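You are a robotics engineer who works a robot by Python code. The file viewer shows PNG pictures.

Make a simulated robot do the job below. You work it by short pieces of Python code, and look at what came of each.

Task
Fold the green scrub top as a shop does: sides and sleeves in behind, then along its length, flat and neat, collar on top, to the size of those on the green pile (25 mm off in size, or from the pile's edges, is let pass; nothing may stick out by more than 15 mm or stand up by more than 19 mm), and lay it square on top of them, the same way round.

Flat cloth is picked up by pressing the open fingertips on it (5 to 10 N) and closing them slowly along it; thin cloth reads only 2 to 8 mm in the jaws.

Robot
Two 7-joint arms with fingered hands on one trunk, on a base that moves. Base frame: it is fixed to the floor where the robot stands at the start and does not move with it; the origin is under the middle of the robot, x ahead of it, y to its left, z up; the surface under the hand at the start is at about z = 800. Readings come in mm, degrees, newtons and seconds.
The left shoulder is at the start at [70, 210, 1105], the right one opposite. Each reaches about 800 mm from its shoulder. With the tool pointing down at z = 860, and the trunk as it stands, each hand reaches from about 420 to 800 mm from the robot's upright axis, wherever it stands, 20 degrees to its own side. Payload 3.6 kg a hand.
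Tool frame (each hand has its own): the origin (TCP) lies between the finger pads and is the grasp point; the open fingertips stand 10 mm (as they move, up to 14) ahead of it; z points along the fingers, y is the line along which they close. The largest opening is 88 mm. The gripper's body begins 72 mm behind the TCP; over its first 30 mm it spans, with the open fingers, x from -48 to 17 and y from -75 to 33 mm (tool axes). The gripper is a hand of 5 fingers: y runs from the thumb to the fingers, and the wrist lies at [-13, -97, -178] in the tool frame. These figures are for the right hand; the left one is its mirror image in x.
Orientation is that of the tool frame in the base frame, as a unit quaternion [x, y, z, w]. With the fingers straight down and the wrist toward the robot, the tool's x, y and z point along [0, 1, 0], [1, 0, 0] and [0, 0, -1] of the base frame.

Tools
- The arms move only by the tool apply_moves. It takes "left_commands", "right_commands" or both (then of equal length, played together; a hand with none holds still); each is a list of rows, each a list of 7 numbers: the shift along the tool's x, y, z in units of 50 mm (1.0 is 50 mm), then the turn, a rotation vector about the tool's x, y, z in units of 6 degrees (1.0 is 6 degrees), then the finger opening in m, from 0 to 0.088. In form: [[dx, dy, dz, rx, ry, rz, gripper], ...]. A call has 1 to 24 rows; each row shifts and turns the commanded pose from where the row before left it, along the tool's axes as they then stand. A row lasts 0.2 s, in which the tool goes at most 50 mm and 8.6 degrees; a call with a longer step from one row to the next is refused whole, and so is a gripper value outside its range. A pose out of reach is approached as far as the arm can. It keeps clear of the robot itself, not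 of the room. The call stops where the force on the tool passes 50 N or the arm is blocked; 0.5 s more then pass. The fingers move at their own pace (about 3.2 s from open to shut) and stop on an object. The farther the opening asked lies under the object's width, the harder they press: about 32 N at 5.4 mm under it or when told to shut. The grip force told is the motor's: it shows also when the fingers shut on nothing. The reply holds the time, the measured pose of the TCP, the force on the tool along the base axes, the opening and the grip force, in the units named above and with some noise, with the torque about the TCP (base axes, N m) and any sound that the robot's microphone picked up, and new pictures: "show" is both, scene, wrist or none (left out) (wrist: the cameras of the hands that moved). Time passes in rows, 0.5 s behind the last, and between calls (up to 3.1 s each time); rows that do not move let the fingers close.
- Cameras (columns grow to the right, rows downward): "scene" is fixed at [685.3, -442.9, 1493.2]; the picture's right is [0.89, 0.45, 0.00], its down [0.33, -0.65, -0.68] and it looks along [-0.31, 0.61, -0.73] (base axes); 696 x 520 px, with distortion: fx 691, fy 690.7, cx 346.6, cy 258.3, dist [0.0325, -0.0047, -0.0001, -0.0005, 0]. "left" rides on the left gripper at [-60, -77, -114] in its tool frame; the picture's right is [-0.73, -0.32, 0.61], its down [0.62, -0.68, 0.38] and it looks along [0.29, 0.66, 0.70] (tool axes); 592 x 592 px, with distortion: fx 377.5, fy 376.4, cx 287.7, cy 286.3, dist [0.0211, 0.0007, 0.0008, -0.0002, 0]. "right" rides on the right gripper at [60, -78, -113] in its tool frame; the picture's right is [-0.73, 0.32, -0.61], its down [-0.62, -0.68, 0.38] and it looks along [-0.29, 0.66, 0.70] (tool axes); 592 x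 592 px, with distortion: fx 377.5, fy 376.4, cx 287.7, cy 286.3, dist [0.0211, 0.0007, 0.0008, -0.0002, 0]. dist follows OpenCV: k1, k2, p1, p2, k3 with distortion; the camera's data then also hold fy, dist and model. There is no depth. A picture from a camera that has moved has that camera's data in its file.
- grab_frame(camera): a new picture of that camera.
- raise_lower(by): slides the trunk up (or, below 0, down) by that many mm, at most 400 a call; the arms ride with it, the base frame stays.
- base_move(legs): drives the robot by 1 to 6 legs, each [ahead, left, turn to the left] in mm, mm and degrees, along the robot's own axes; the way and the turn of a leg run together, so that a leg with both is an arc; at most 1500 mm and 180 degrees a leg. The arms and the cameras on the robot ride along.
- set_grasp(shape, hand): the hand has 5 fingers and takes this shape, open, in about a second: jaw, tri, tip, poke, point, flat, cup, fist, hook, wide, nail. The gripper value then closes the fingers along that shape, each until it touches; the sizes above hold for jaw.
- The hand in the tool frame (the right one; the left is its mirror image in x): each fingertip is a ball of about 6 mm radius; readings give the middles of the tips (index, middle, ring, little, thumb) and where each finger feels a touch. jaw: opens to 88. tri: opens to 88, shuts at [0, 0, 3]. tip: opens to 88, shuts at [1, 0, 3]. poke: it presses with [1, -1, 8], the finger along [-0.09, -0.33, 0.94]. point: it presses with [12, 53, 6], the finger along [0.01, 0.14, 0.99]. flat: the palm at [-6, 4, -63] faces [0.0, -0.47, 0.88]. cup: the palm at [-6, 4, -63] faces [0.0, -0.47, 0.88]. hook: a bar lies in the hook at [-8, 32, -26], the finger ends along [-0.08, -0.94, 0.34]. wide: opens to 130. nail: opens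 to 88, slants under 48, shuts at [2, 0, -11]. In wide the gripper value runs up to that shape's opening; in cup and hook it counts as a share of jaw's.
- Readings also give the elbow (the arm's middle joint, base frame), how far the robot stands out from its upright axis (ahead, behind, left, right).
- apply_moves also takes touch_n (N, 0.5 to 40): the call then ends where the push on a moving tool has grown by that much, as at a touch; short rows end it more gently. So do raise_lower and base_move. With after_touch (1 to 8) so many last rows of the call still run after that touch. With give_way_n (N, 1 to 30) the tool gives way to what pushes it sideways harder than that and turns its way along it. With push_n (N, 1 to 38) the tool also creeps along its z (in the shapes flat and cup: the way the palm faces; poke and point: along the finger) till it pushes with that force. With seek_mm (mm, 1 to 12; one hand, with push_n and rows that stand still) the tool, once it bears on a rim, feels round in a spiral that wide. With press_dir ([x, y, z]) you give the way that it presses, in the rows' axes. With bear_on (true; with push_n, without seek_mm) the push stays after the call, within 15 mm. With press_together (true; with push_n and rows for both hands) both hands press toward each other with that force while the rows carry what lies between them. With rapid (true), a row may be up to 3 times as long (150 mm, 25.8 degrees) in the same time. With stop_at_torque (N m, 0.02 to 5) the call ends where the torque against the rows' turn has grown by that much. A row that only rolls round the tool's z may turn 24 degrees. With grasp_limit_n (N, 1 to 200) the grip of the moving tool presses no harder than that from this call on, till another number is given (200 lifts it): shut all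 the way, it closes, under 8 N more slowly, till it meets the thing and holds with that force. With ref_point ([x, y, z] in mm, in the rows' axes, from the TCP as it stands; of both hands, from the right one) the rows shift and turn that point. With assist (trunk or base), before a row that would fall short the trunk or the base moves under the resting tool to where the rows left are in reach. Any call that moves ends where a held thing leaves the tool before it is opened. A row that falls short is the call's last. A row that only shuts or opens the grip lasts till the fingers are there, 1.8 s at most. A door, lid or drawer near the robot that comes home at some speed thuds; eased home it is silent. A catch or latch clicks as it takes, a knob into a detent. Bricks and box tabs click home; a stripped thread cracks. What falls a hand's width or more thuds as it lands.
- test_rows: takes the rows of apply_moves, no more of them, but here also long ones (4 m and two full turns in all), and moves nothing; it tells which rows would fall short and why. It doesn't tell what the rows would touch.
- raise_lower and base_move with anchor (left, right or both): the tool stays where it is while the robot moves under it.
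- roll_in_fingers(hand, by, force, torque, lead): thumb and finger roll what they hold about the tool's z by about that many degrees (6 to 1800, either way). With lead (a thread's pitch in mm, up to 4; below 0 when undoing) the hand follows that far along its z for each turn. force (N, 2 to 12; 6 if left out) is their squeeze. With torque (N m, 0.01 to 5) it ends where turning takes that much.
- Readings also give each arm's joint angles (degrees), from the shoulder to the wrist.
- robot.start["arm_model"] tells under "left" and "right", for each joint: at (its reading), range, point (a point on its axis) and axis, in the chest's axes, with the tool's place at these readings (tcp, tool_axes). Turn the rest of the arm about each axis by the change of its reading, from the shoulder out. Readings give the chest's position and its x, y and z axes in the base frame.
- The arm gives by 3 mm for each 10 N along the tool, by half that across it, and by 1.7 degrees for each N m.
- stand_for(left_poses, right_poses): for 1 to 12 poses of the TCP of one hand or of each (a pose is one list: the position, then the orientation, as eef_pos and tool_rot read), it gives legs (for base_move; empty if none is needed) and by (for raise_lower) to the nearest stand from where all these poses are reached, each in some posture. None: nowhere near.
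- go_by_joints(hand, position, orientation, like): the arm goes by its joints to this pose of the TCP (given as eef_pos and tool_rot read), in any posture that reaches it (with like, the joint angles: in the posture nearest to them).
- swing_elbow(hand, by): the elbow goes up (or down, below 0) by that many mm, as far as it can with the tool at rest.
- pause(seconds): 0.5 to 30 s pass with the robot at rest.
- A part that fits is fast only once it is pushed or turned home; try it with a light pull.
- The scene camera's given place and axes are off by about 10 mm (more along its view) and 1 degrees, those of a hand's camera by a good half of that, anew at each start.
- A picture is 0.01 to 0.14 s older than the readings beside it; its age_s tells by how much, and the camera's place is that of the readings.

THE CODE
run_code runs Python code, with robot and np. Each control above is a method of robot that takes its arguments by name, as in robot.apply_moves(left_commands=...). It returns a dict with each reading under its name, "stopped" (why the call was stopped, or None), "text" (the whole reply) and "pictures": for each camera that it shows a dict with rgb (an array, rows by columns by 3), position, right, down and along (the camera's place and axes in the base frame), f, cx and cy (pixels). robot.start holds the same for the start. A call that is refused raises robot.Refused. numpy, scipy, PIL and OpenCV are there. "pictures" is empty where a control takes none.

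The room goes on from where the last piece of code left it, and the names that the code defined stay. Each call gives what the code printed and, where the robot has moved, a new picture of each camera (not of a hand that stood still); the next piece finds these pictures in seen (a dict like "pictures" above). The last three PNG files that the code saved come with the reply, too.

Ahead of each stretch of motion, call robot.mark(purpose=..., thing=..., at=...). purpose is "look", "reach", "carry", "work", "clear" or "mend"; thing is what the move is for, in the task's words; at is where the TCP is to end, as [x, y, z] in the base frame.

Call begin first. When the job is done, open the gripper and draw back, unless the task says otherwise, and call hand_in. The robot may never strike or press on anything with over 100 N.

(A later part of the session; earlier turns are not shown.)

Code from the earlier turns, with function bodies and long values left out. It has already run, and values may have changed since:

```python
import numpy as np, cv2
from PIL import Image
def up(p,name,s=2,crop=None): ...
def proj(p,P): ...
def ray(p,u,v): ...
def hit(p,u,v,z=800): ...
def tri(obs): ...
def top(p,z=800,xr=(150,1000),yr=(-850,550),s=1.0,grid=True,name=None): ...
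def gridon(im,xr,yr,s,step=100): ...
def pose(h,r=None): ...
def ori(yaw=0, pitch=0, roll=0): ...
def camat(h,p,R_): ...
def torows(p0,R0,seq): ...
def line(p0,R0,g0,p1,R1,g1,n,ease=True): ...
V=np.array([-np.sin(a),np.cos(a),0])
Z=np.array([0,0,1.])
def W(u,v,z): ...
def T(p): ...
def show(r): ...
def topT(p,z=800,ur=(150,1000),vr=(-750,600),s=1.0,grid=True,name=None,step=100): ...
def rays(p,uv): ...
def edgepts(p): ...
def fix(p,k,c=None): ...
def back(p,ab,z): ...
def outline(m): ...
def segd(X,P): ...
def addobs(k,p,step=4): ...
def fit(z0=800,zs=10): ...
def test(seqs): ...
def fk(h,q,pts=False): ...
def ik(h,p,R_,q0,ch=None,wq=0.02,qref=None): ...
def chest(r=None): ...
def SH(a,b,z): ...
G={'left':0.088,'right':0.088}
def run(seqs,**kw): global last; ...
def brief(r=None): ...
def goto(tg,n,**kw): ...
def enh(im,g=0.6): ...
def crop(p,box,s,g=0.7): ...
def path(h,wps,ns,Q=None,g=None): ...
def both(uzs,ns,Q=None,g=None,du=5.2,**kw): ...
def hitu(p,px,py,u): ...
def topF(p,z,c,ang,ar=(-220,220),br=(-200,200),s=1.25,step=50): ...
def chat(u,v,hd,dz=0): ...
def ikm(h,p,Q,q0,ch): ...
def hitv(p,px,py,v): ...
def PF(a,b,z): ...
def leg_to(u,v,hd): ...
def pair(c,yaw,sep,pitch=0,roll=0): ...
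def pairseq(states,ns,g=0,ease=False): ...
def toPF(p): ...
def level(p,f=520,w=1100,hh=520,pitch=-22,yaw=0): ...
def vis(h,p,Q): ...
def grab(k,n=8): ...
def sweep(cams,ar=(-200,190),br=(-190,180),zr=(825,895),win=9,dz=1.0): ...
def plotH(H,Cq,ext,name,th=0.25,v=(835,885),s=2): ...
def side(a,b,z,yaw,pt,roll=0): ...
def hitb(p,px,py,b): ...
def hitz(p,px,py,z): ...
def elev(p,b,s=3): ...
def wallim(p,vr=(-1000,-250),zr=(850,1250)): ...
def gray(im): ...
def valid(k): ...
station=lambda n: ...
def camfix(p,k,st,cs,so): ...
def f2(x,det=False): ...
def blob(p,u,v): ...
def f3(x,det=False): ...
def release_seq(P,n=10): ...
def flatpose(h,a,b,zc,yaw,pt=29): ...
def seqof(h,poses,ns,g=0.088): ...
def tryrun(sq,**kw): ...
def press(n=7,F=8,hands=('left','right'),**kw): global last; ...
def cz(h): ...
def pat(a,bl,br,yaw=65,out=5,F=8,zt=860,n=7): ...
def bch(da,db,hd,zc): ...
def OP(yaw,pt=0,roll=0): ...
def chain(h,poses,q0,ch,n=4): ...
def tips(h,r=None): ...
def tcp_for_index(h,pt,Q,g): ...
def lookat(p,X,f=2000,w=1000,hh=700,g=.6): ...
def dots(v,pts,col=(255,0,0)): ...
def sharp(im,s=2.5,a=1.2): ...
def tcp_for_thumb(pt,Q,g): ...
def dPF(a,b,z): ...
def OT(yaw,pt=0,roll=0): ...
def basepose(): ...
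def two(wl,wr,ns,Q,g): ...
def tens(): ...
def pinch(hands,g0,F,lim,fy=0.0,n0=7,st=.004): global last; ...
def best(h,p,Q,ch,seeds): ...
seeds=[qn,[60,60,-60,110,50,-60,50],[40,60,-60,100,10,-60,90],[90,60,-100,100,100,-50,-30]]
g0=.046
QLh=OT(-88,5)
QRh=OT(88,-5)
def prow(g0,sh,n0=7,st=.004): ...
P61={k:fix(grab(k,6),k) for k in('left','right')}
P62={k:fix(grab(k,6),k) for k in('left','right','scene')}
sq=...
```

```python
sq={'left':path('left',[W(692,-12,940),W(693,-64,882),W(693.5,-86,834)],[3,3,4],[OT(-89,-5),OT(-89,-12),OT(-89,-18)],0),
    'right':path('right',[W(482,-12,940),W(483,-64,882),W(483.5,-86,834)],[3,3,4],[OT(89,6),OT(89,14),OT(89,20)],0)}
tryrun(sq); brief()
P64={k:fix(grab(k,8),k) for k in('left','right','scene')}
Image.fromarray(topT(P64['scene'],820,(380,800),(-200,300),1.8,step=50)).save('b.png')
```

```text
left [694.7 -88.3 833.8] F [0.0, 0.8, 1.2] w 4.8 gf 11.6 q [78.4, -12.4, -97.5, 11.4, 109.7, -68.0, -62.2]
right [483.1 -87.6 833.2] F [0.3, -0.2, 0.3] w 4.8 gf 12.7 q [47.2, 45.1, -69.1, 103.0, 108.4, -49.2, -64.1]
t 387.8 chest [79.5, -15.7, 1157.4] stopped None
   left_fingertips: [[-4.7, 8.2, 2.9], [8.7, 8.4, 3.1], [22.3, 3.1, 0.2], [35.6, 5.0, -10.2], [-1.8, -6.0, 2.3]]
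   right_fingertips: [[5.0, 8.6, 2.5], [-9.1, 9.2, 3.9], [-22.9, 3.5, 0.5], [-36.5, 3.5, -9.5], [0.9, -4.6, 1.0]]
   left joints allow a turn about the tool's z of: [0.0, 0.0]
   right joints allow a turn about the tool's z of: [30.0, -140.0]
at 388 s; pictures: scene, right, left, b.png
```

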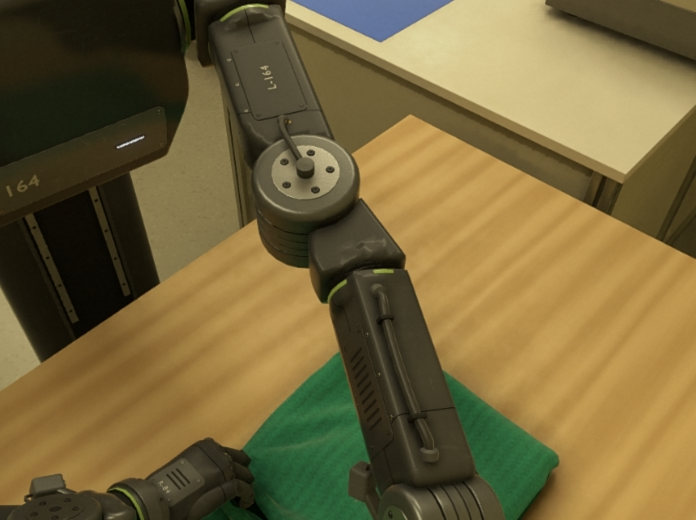

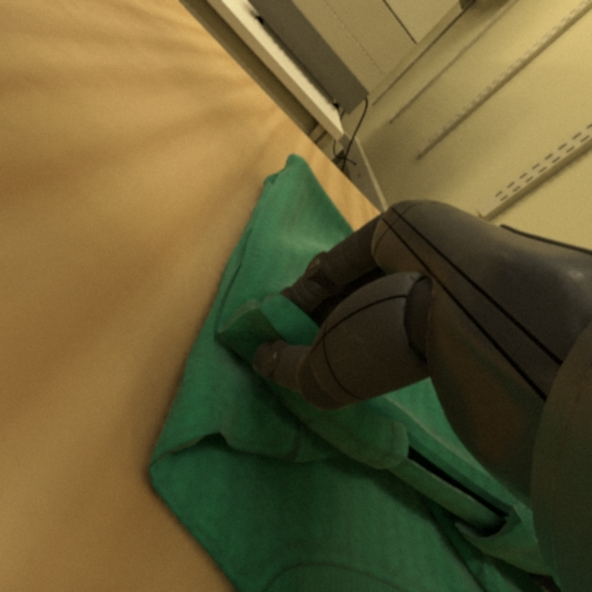

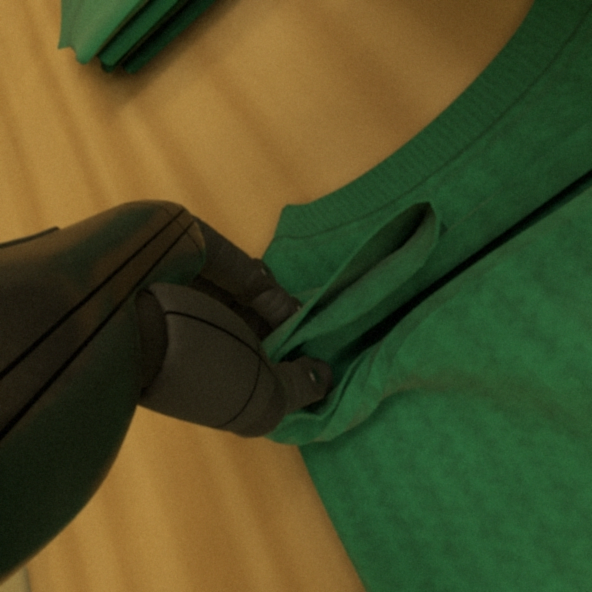

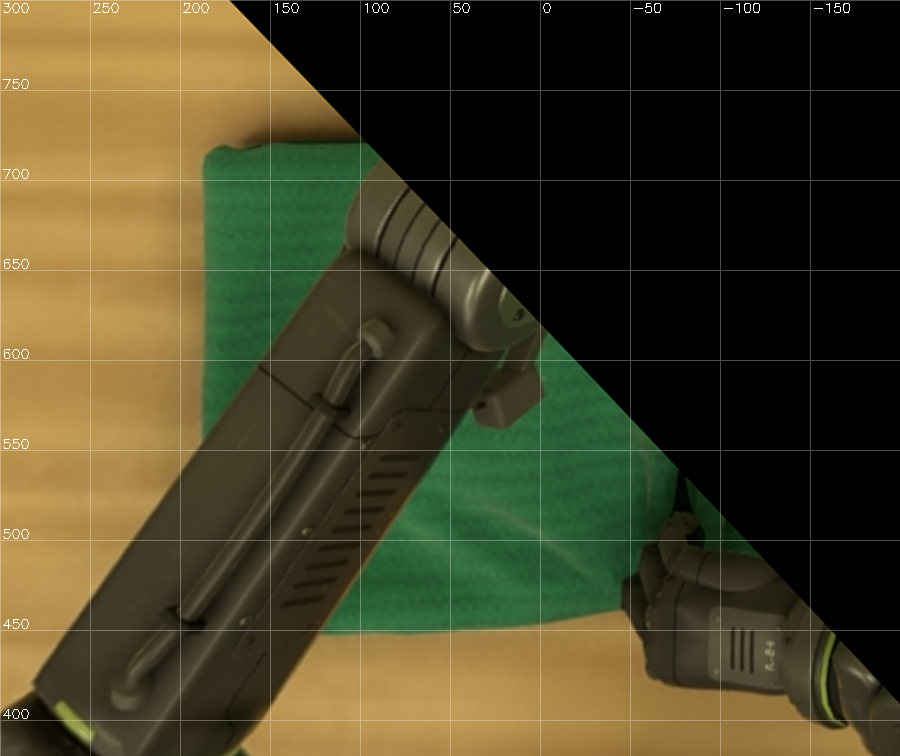

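```python
sq={'left':path('left',[W(693,-101,831),W(691,-132,832),W(680,-146,852),W(640,-125,925)],[3,4,2,4],[OT(-87,-8),OT(-84,2),OT(-80,4),OT(-65,6)],[.028,.03,.034,.04]),
    'right':path('right',[W(483.5,-101,830),W(483.5,-132,831),W(482,-150,852),W(450,-190,925)],[3,4,2,4],[OT(89,14),OT(89,8),OT(86,6),OT(70,4)],[.028,.03,.034,.04])}
test(sq)
```

```text
every row is in reach
left fingertips at the last pose, as now bent (base frame): [[575.0, -307.0, 922.0], [589.0, -305.0, 922.0], [602.0, -298.0, 925.0], [615.0, -297.0, 935.0], [576.0, -293.0, 922.0]]
right fingertips at the last pose, as now bent (base frame): [[380.0, -298.0, 923.0], [391.0, -306.0, 922.0], [399.0, -319.0, 924.0], [410.0, -327.0, 935.0], [375.0, -312.0, 924.0]]
at 388 s; pictures: scene
```

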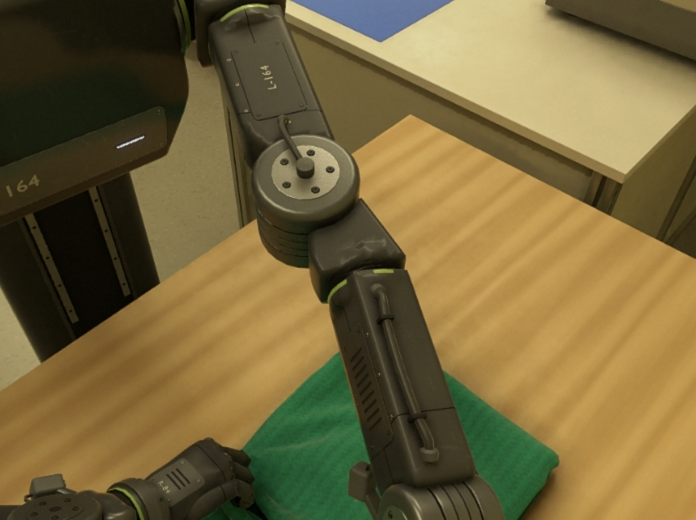

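```python
robot.mark(purpose='clear',thing='hem of the green scrub top',at=W(450,-190,925).tolist())
run(sq); brief()
P65={k:fix(grab(k,10),k) for k in('left','right','scene')}
Image.fromarray(np.hstack([topT(P65[k],815,(400,780),(-220,240),1.5,step=50) for k in('right','scene')])).save('b.png')
```

```text
left [ 639.  -124.4  925.2] F [-0.7, 0.4, -0.5] w 39.2 gf 0.0 q [92.4, 19.9, -104.9, 84.2, 85.9, -33.7, 10.9]
right [ 450.  -189.6  924.6] F [0.0, 0.9, -0.7] w 39.6 gf 0.0 q [60.5, 67.5, -68.7, 126.6, 94.4, -53.7, -26.0]
t 391.1 chest [79.5, -15.8, 1156.5] stopped None
   left_fingertips: [[-5.4, 25.2, 3.3], [9.9, 25.4, 3.1], [23.2, 25.8, -0.1], [35.3, 27.7, -9.2], [0.8, -25.3, 2.7]]
   right_fingertips: [[5.3, 26.8, 2.8], [-9.1, 25.8, 2.6], [-23.0, 26.6, -0.8], [-36.4, 28.5, -9.6], [-0.5, -26.7, 2.6]]
   left joints allow a turn about the tool's z of: [60.0, 0.0]
   right joints allow a turn about the tool's z of: [60.0, -160.0]
at 391 s; pictures: scene, right, left, b.png
```

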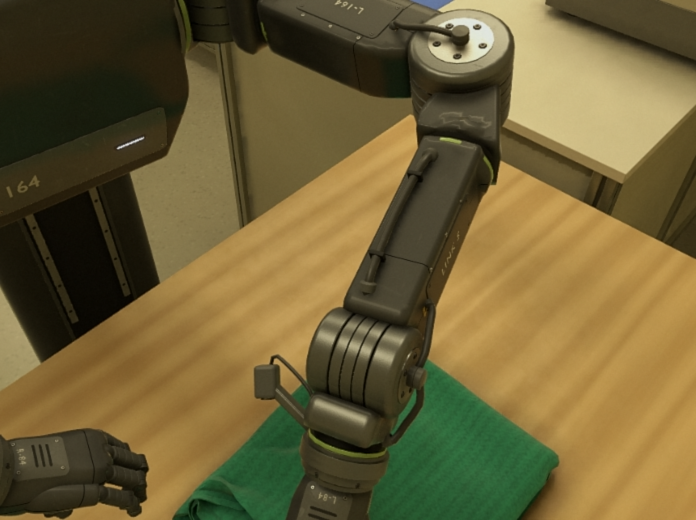

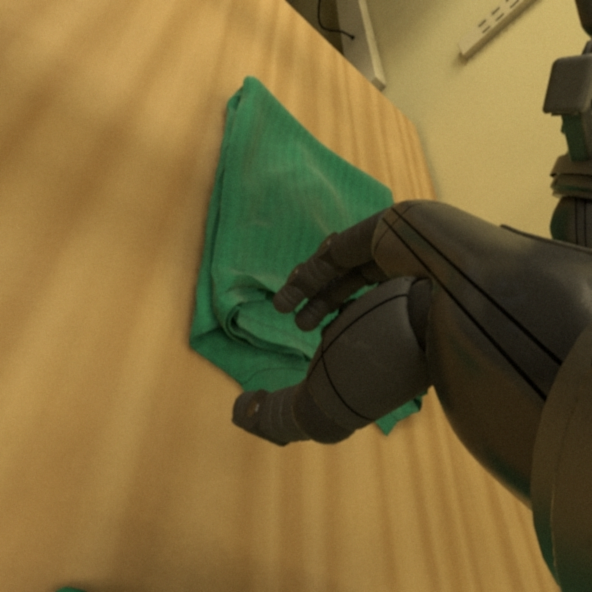

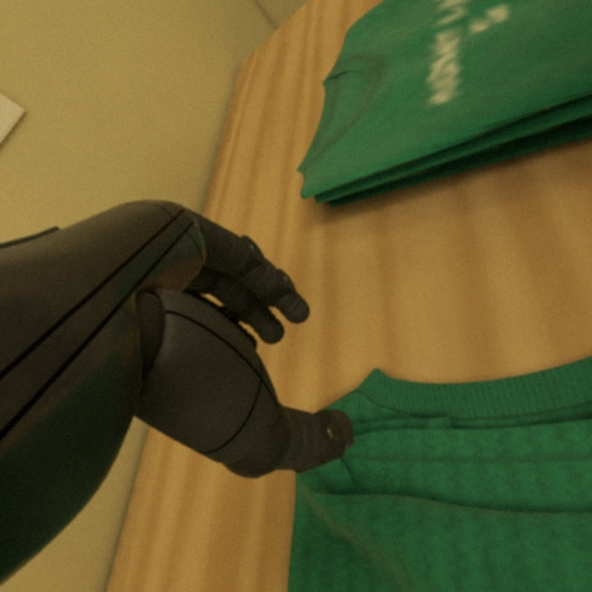

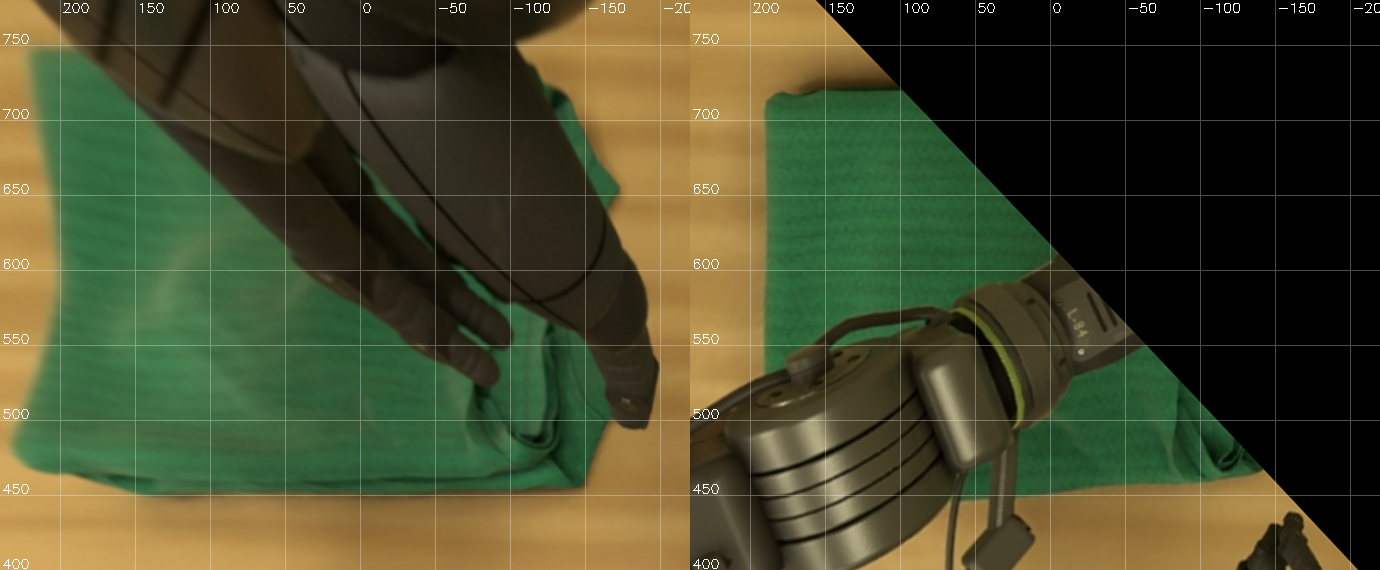

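```python
P65={k:fix(grab(k,20),k) for k in('left','right','scene')}
Image.fromarray(sharp(lookat(P65['right'],W(490,-95,815),1600,1100,800,.55)['rgb'],5)).save('a.png')
Image.fromarray(sharp(topT(P65['left'],812,(520,760),(-200,0),4,step=20),4)).save('b.png')
Image.fromarray(sharp(crop(P65['scene'],(160,420,320,520),7,.55),7)).save('c.png')
```

```text
at 391 s; pictures: a.png, b.png, c.png
```

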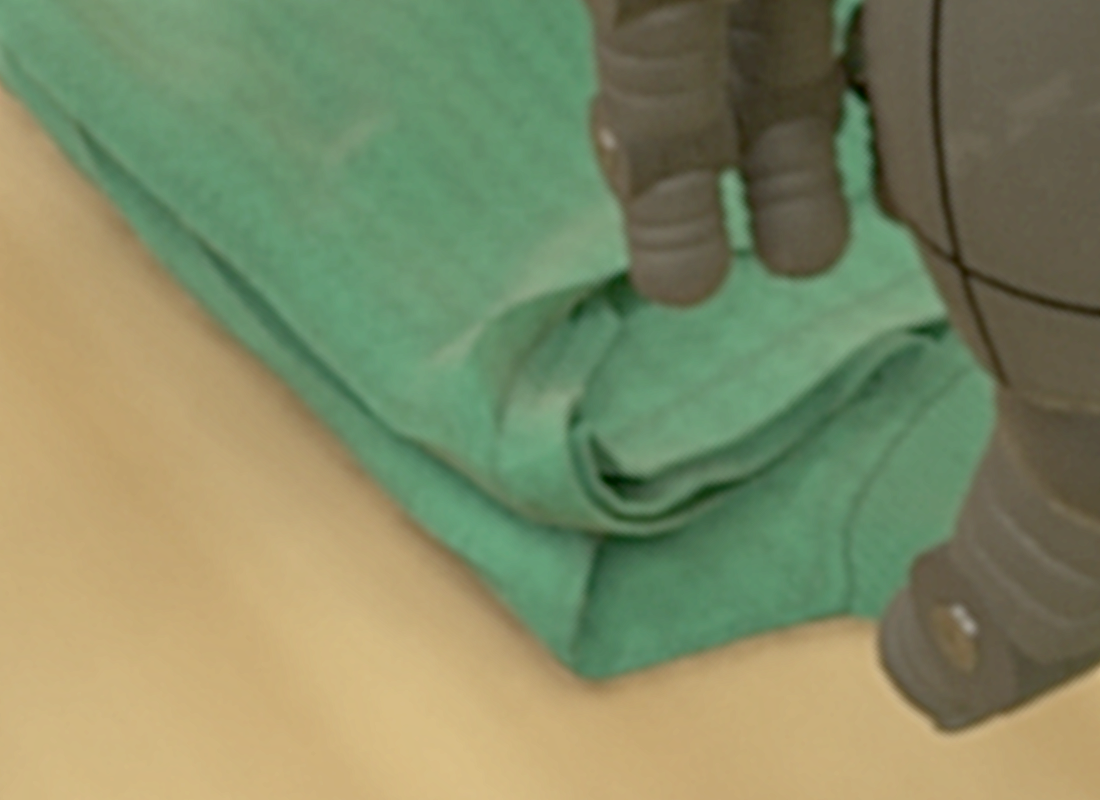

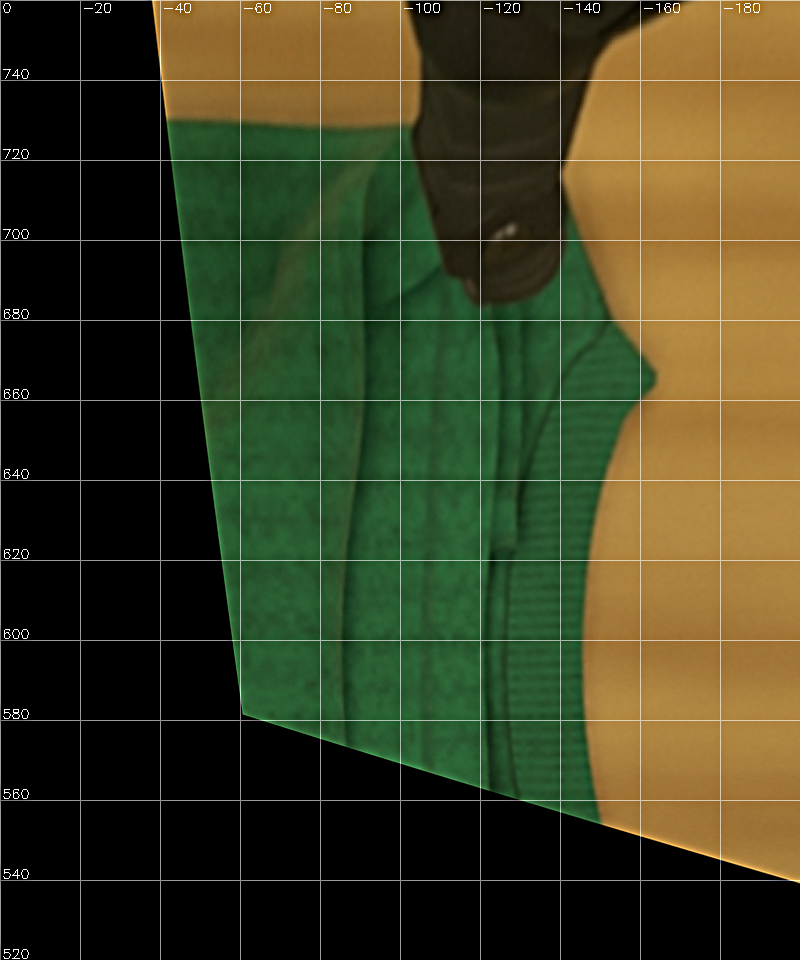

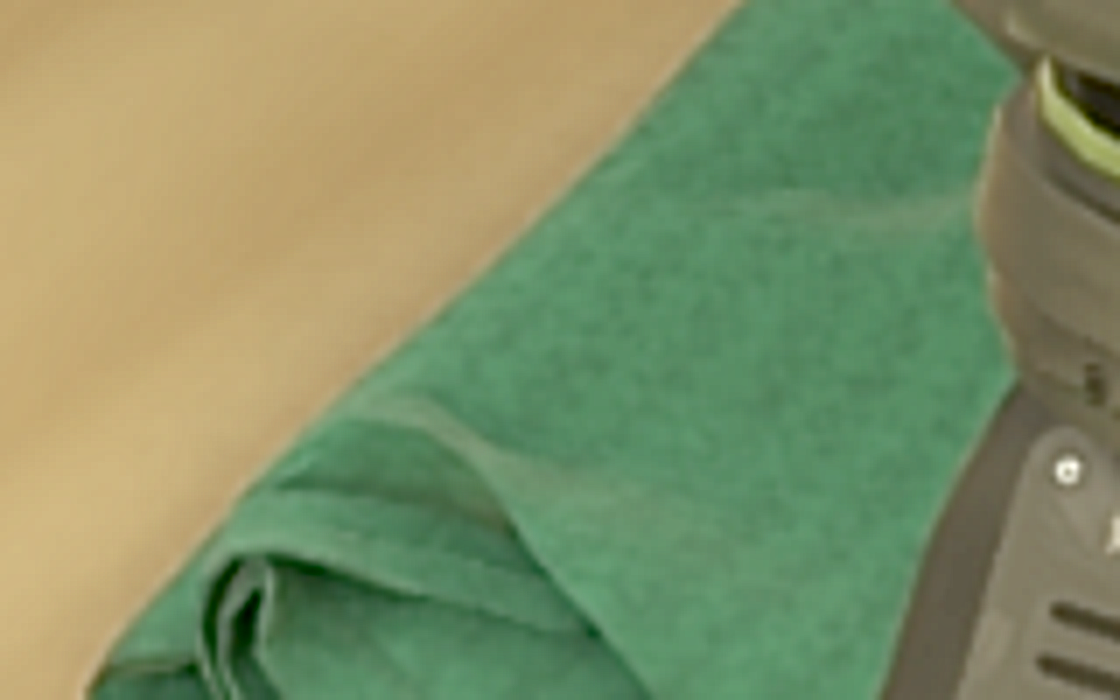

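```python
C0=np.array([588.,8]); A0=np.array([67.,-33]); Bb=np.array([-68.,97])
def rotpose(th,c,z=838):
    R2=np.array([[np.cos(np.radians(th)),-np.sin(np.radians(th))],[np.sin(np.radians(th)),np.cos(np.radians(th))]])
    a=c+R2@A0; b=c+R2@Bb
    return {'right':(W(a[0],a[1],z),OT(85+th,0)),'left':(W(b[0],b[1],z),OT(3+th,0))}
S=rotpose(0,C0); gp=.07
sl=path('left',[W(560,20,915),S['left'][0]+Z*45,S['left'][0]],[5,5,3],[OT(-30,3),S['left'][1],S['left'][1]],[.055,gp,gp])
sr=path('right',[W(500,-170,920),S['right'][0]+Z*45,S['right'][0]],[5,5,3],[OT(76,2),S['right'][1],S['right'][1]],[.055,gp,gp])
rot={h:[] for h in('left','right')}
for t in np.linspace(0,1,19)[1:]:
    P=rotpose(-90*t,C0+t*np.array([-22,22]))
    for h in rot: rot[h].append((*P[h],gp))
test({'left':sl+rot['left'][1::2],'right':sr+rot['right'][1::2]})
```

```text
every row is in reach
left fingertips at the last pose, as now bent (base frame): [[653.0, -115.0, 834.0], [667.0, -119.0, 834.0], [680.0, -122.0, 837.0], [692.0, -127.0, 847.0], [670.0, -67.0, 833.0]]
right fingertips at the last pose, as now bent (base frame): [[527.0, -190.0, 836.0], [522.0, -203.0, 836.0], [517.0, -216.0, 839.0], [514.0, -229.0, 849.0], [476.0, -175.0, 836.0]]
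at 391 s; pictures: scene
```

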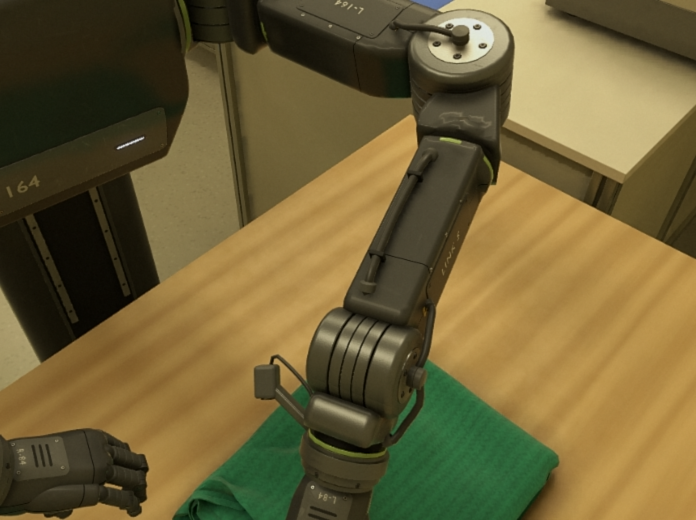

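```python
robot.mark(purpose='carry',thing='folded green scrub top, slid to the table edge',at=W(246,-37,822).tolist())
run({'left':sl,'right':sr})
RW={h:torows(*S[h],rot[h]) for h in rot}
still=[[0,0,0,0,0,0,gp]]
last=robot.apply_moves(left_commands=still*9+RW['left'][:4],right_commands=still*9+RW['right'][:4],push_n=8); brief()
P66={k:fix(grab(k,8),k) for k in('left','right','scene')}
Image.fromarray(np.hstack([topT(P66[k],815,(350,820),(-240,260),1.4,step=50) for k in('right','scene')])).save('b.png')
```

```text
left [551.2 125.7 816.5] F [-2.7, 0.1, 6.9] w 70.8 gf 0.1 q [95.9, 51.5, -131.5, 124.2, 25.6, -51.6, 94.8]
right [635.3 -39.5 819.1] F [3.2, 2.2, 7.2] w 68.4 gf 0.0 q [63.8, 19.1, -77.6, 72.9, 81.5, -51.0, -27.3]
t 398.1 chest [78.3, -13.4, 1156.2] stopped None
   left_fingertips: [[-5.4, 41.6, 3.4], [8.9, 40.6, 2.5], [23.3, 41.4, -0.3], [36.3, 41.0, -13.4], [-1.6, -42.9, 3.2]]
   right_fingertips: [[4.9, 41.2, 3.0], [-9.0, 41.9, 3.1], [-23.1, 41.7, -0.1], [-36.3, 39.8, -12.8], [0.3, -41.3, 2.5]]
   left joints allow a turn about the tool's z of: [40.0, -100.0]
   right joints allow a turn about the tool's z of: [140.0, -50.0]
at 399 s; pictures: scene, right, left, b.png
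```

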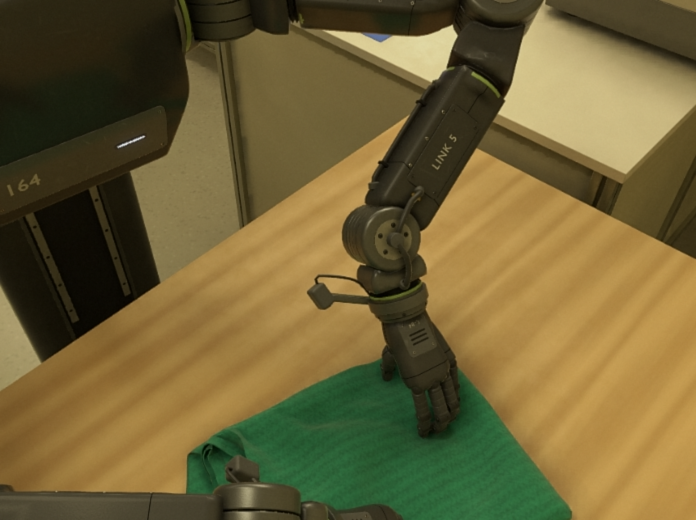

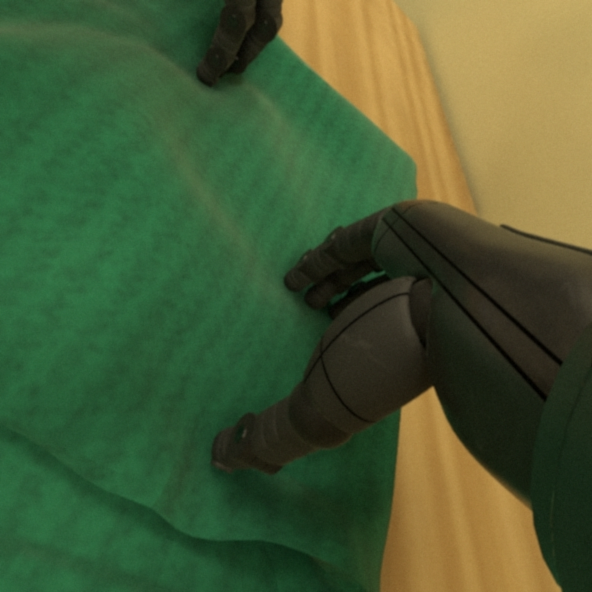

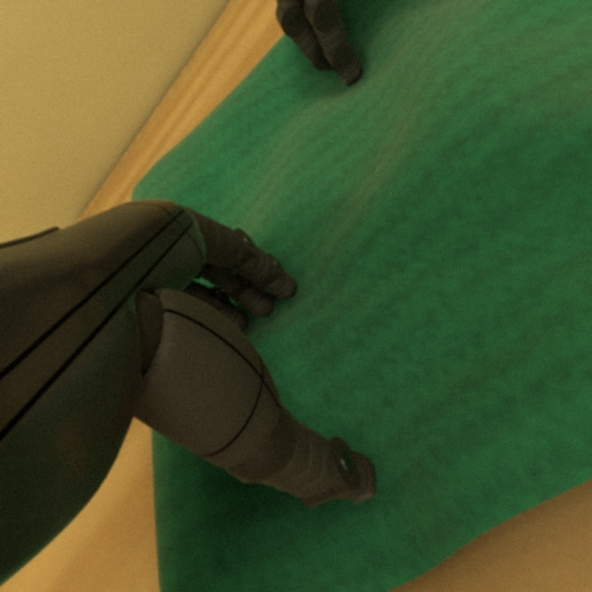

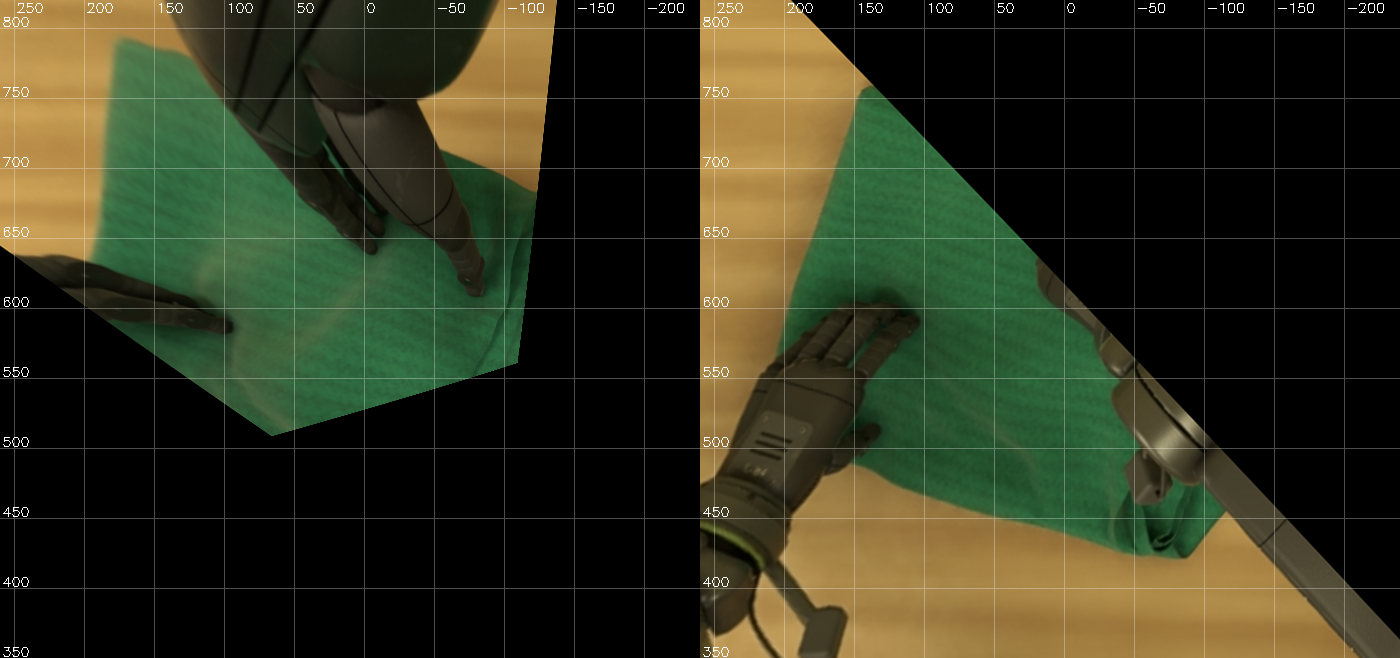

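```python
last=robot.apply_moves(left_commands=RW['left'][4:]+still,right_commands=RW['right'][4:]+still,push_n=8); brief()
P67={k:fix(grab(k,8),k) for k in('left','right','scene')}
Image.fromarray(np.hstack([topT(P67[k],812,(330,800),(-200,240),1.4,step=50) for k in('left','scene')])).save('b.png')
```

```text
left [662.2  97.9 817.2] F [-2.5, 1.1, 7.3] w 57.6 gf 1.3 q [80.7, 39.9, -105.5, 71.8, 126.7, -46.1, -67.2]
right [534.4 -36.7 818.4] F [4.3, 0.4, 8.5] w 70.4 gf 0.1 q [72.1, 20.0, -101.7, 110.0, 29.6, -82.1, 96.8]
t 402.6 chest [78.4, -13.3, 1156.1] stopped None
   left_fingertips: [[-4.6, 35.0, 2.7], [8.5, 34.4, 3.3], [23.7, 29.1, -0.5], [36.0, 30.4, -9.6], [-1.3, -34.8, 2.5]]
   right_fingertips: [[4.9, 41.2, 3.0], [-8.7, 41.1, 3.3], [-23.1, 41.7, -0.1], [-36.3, 39.8, -12.8], [0.2, -42.1, 2.6]]
   left joints allow a turn about the tool's z of: [40.0, -30.0]
   right joints allow a turn about the tool's z of: [100.0, -70.0]
at 403 s; pictures: scene, right, left, b.png
```

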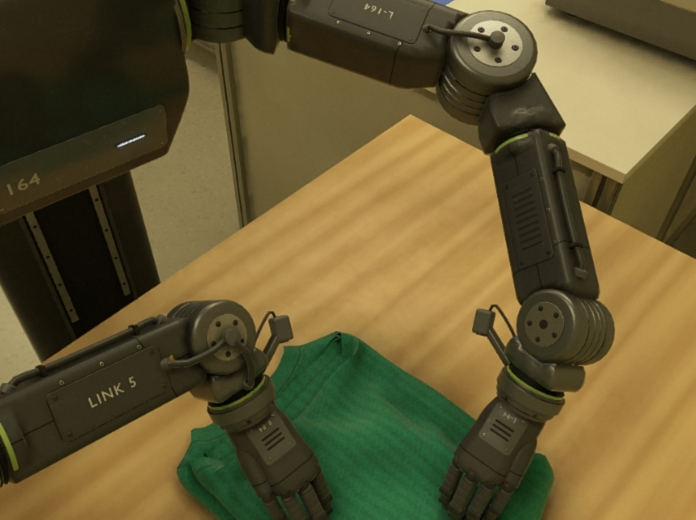

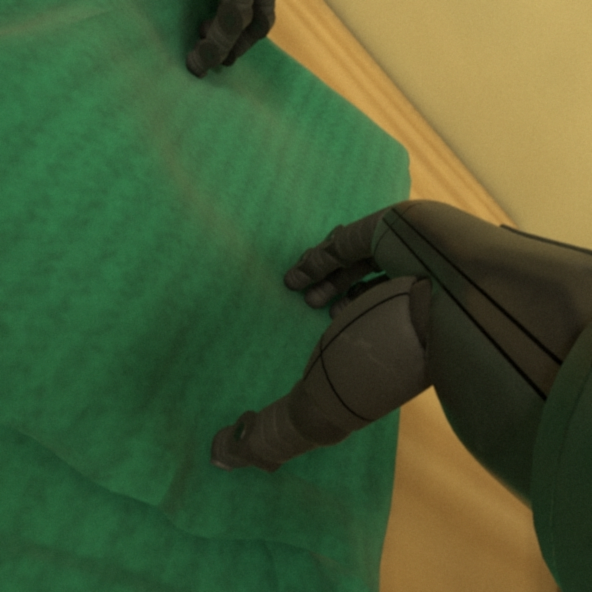

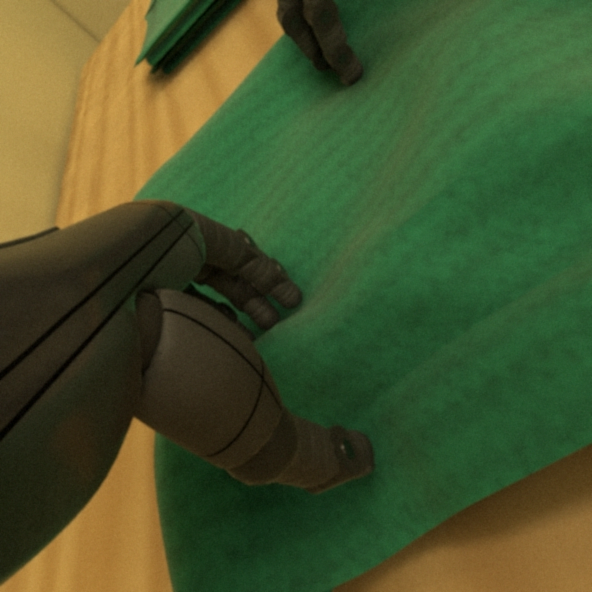

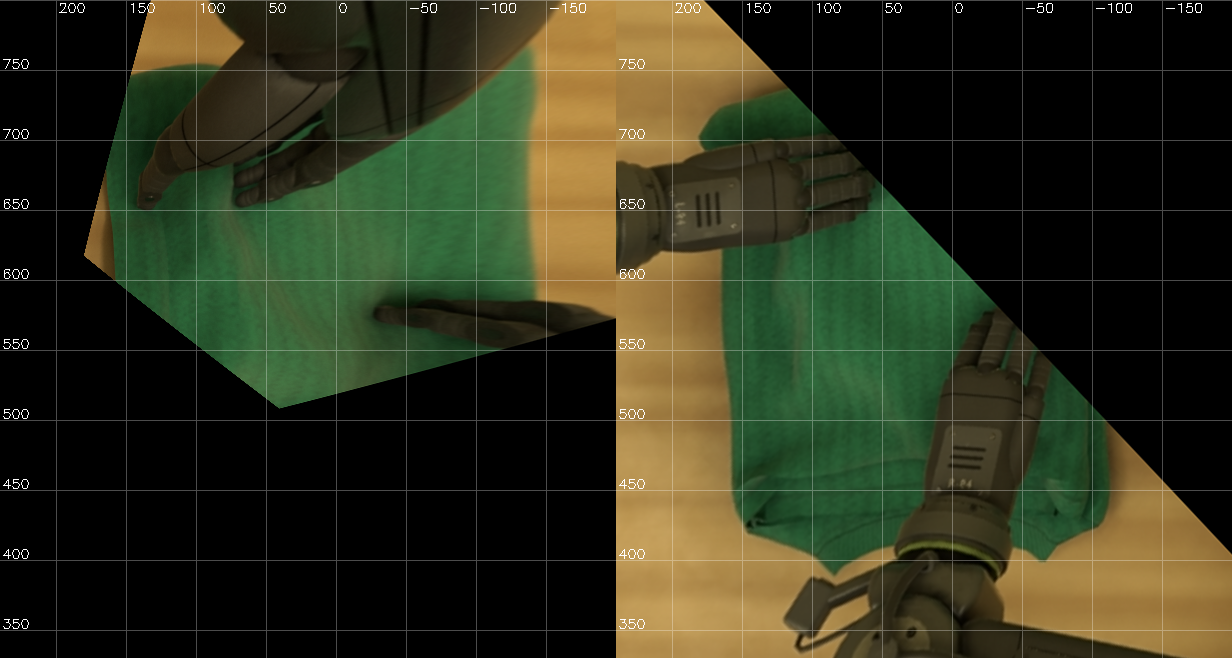

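```python
b=basepose(); last=robot.base_move(legs=[leg_to(b[0]-286,b[1],b[2])]); brief(); print(basepose())
P68={k:fix(grab(k,8),k) for k in('left','right','scene')}
Image.fromarray(topT(P68['scene'],812,(60,520),(-200,240),1.8,step=50)).save('b.png')
```

```text
left [373.9 101.9 817. ] F [-0.9, 0.4, 6.6] w 56.8 gf 0.8 q [80.5, 39.8, -105.4, 71.6, 126.8, -46.0, -67.5]
right [245.7 -33.5 818.3] F [0.1, 1.0, 8.3] w 69.6 gf 0.0 q [74.2, 19.5, -104.2, 110.0, 30.7, -81.1, 99.1]
t 406.1 chest [-198.0, 68.5, 1157.3] stopped None
   left_fingertips: [[-6.7, 35.1, 3.0], [9.4, 33.4, 3.2], [23.7, 29.1, -0.5], [36.0, 30.4, -9.6], [-0.3, -36.8, 3.4]]
   right_fingertips: [[4.7, 39.4, 3.2], [-8.5, 40.1, 3.4], [-23.1, 41.7, -0.1], [-36.3, 39.8, -12.8], [-0.1, -42.1, 1.2]]
[-208.9   11.2   -7.5]
at 406 s; pictures: scene, right, left, b.png
```

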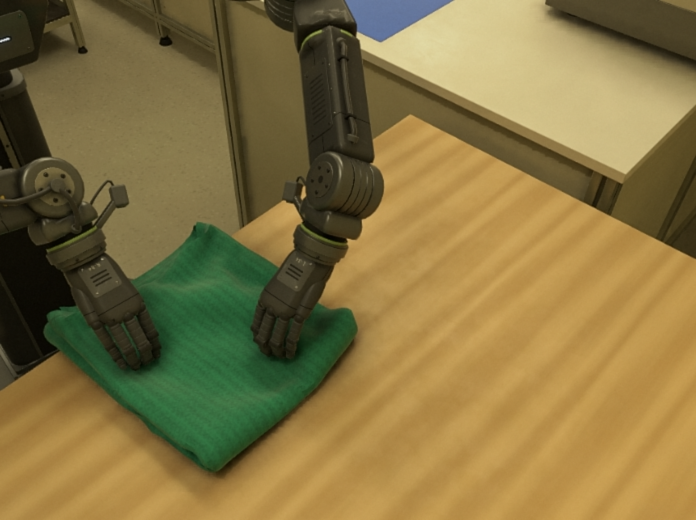

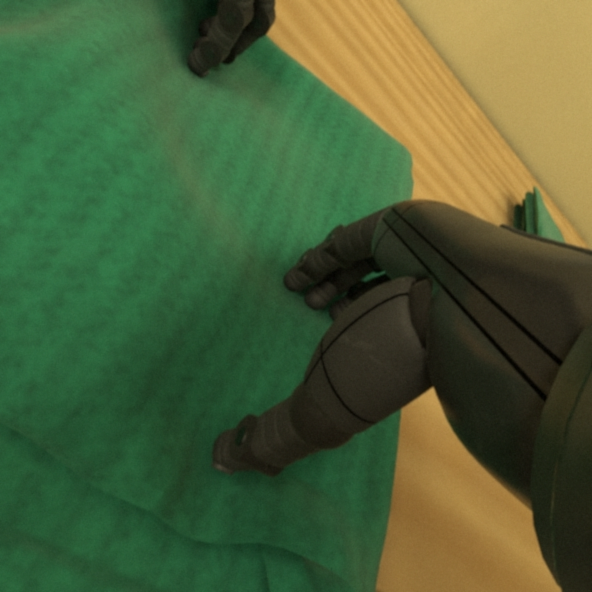

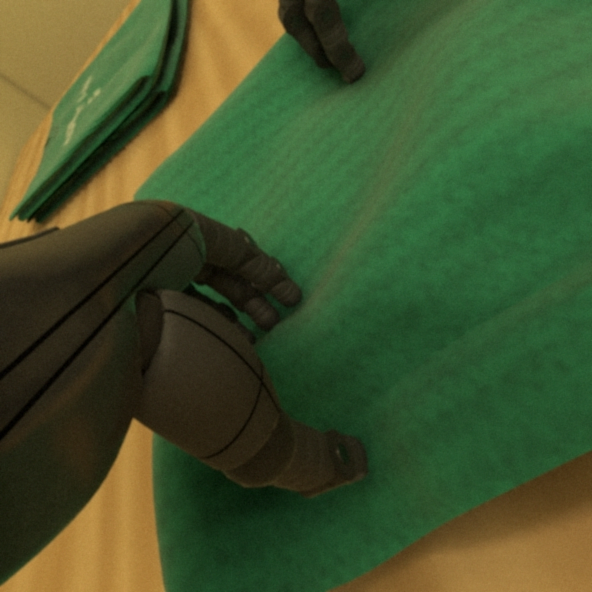

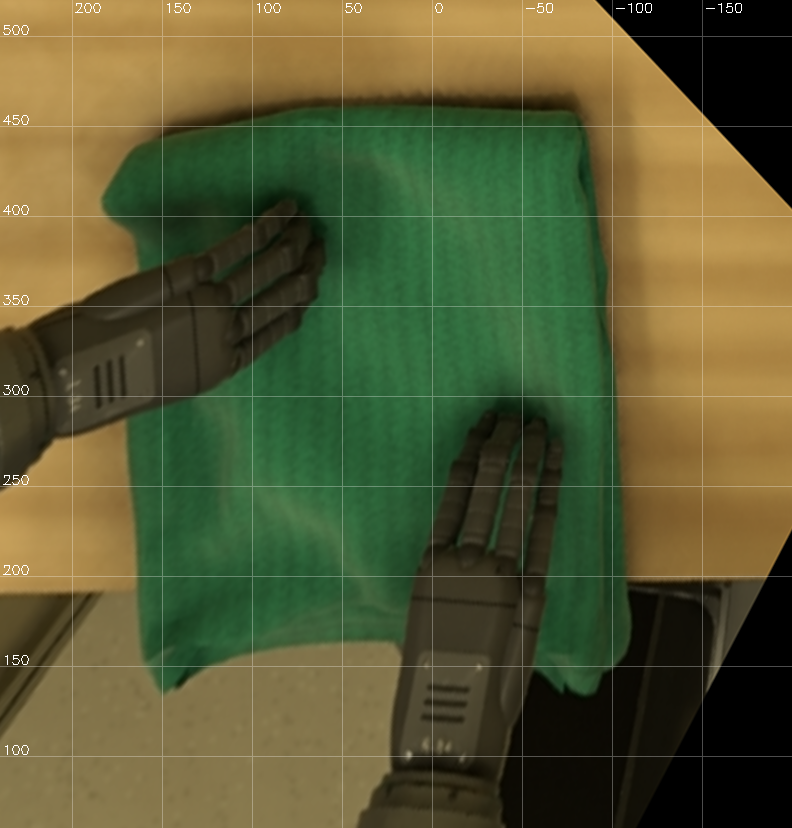

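```python
brief(); print(basepose()); print(seeds)
P69={k:fix(grab(k),k) for k in('scene','left','right')}
Image.fromarray(enh(P69['scene']['rgb'],.7)).resize((1392,1040)).save('a.png')
Image.fromarray(np.hstack([enh(P69['left']['rgb']),enh(P69['right']['rgb'])])).save('b.png')
topT(P69['scene'],815,(60,560),(-220,280),2,step=50,name='c.png');
```

```text
left [373.9 101.9 817. ] F [-0.9, 0.4, 6.6] w 56.8 gf 0.8 q [80.5, 39.8, -105.4, 71.6, 126.8, -46.0, -67.5]
right [245.7 -33.5 818.3] F [0.1, 1.0, 8.3] w 69.6 gf 0.0 q [74.2, 19.5, -104.2, 110.0, 30.7, -81.1, 99.1]
t 406.1 chest [-198.0, 68.5, 1157.3] stopped None
   left_fingertips: [[-6.7, 35.1, 3.0], [9.4, 33.4, 3.2], [23.7, 29.1, -0.5], [36.0, 30.4, -9.6], [-0.3, -36.8, 3.4]]
   right_fingertips: [[4.7, 39.4, 3.2], [-8.5, 40.1, 3.4], [-23.1, 41.7, -0.1], [-36.3, 39.8, -12.8], [-0.1, -42.1, 1.2]]
[-208.9   11.2   -7.5]
[[100, 40, -110, 62, 86, -48, 29], [60, 60, -60, 110, 50, -60, 50], [40, 60, -60, 100, 10, -60, 90], [90, 60, -100, 100, 100, -50, -30]]
at 406 s; pictures: a.png, b.png, c.png
```

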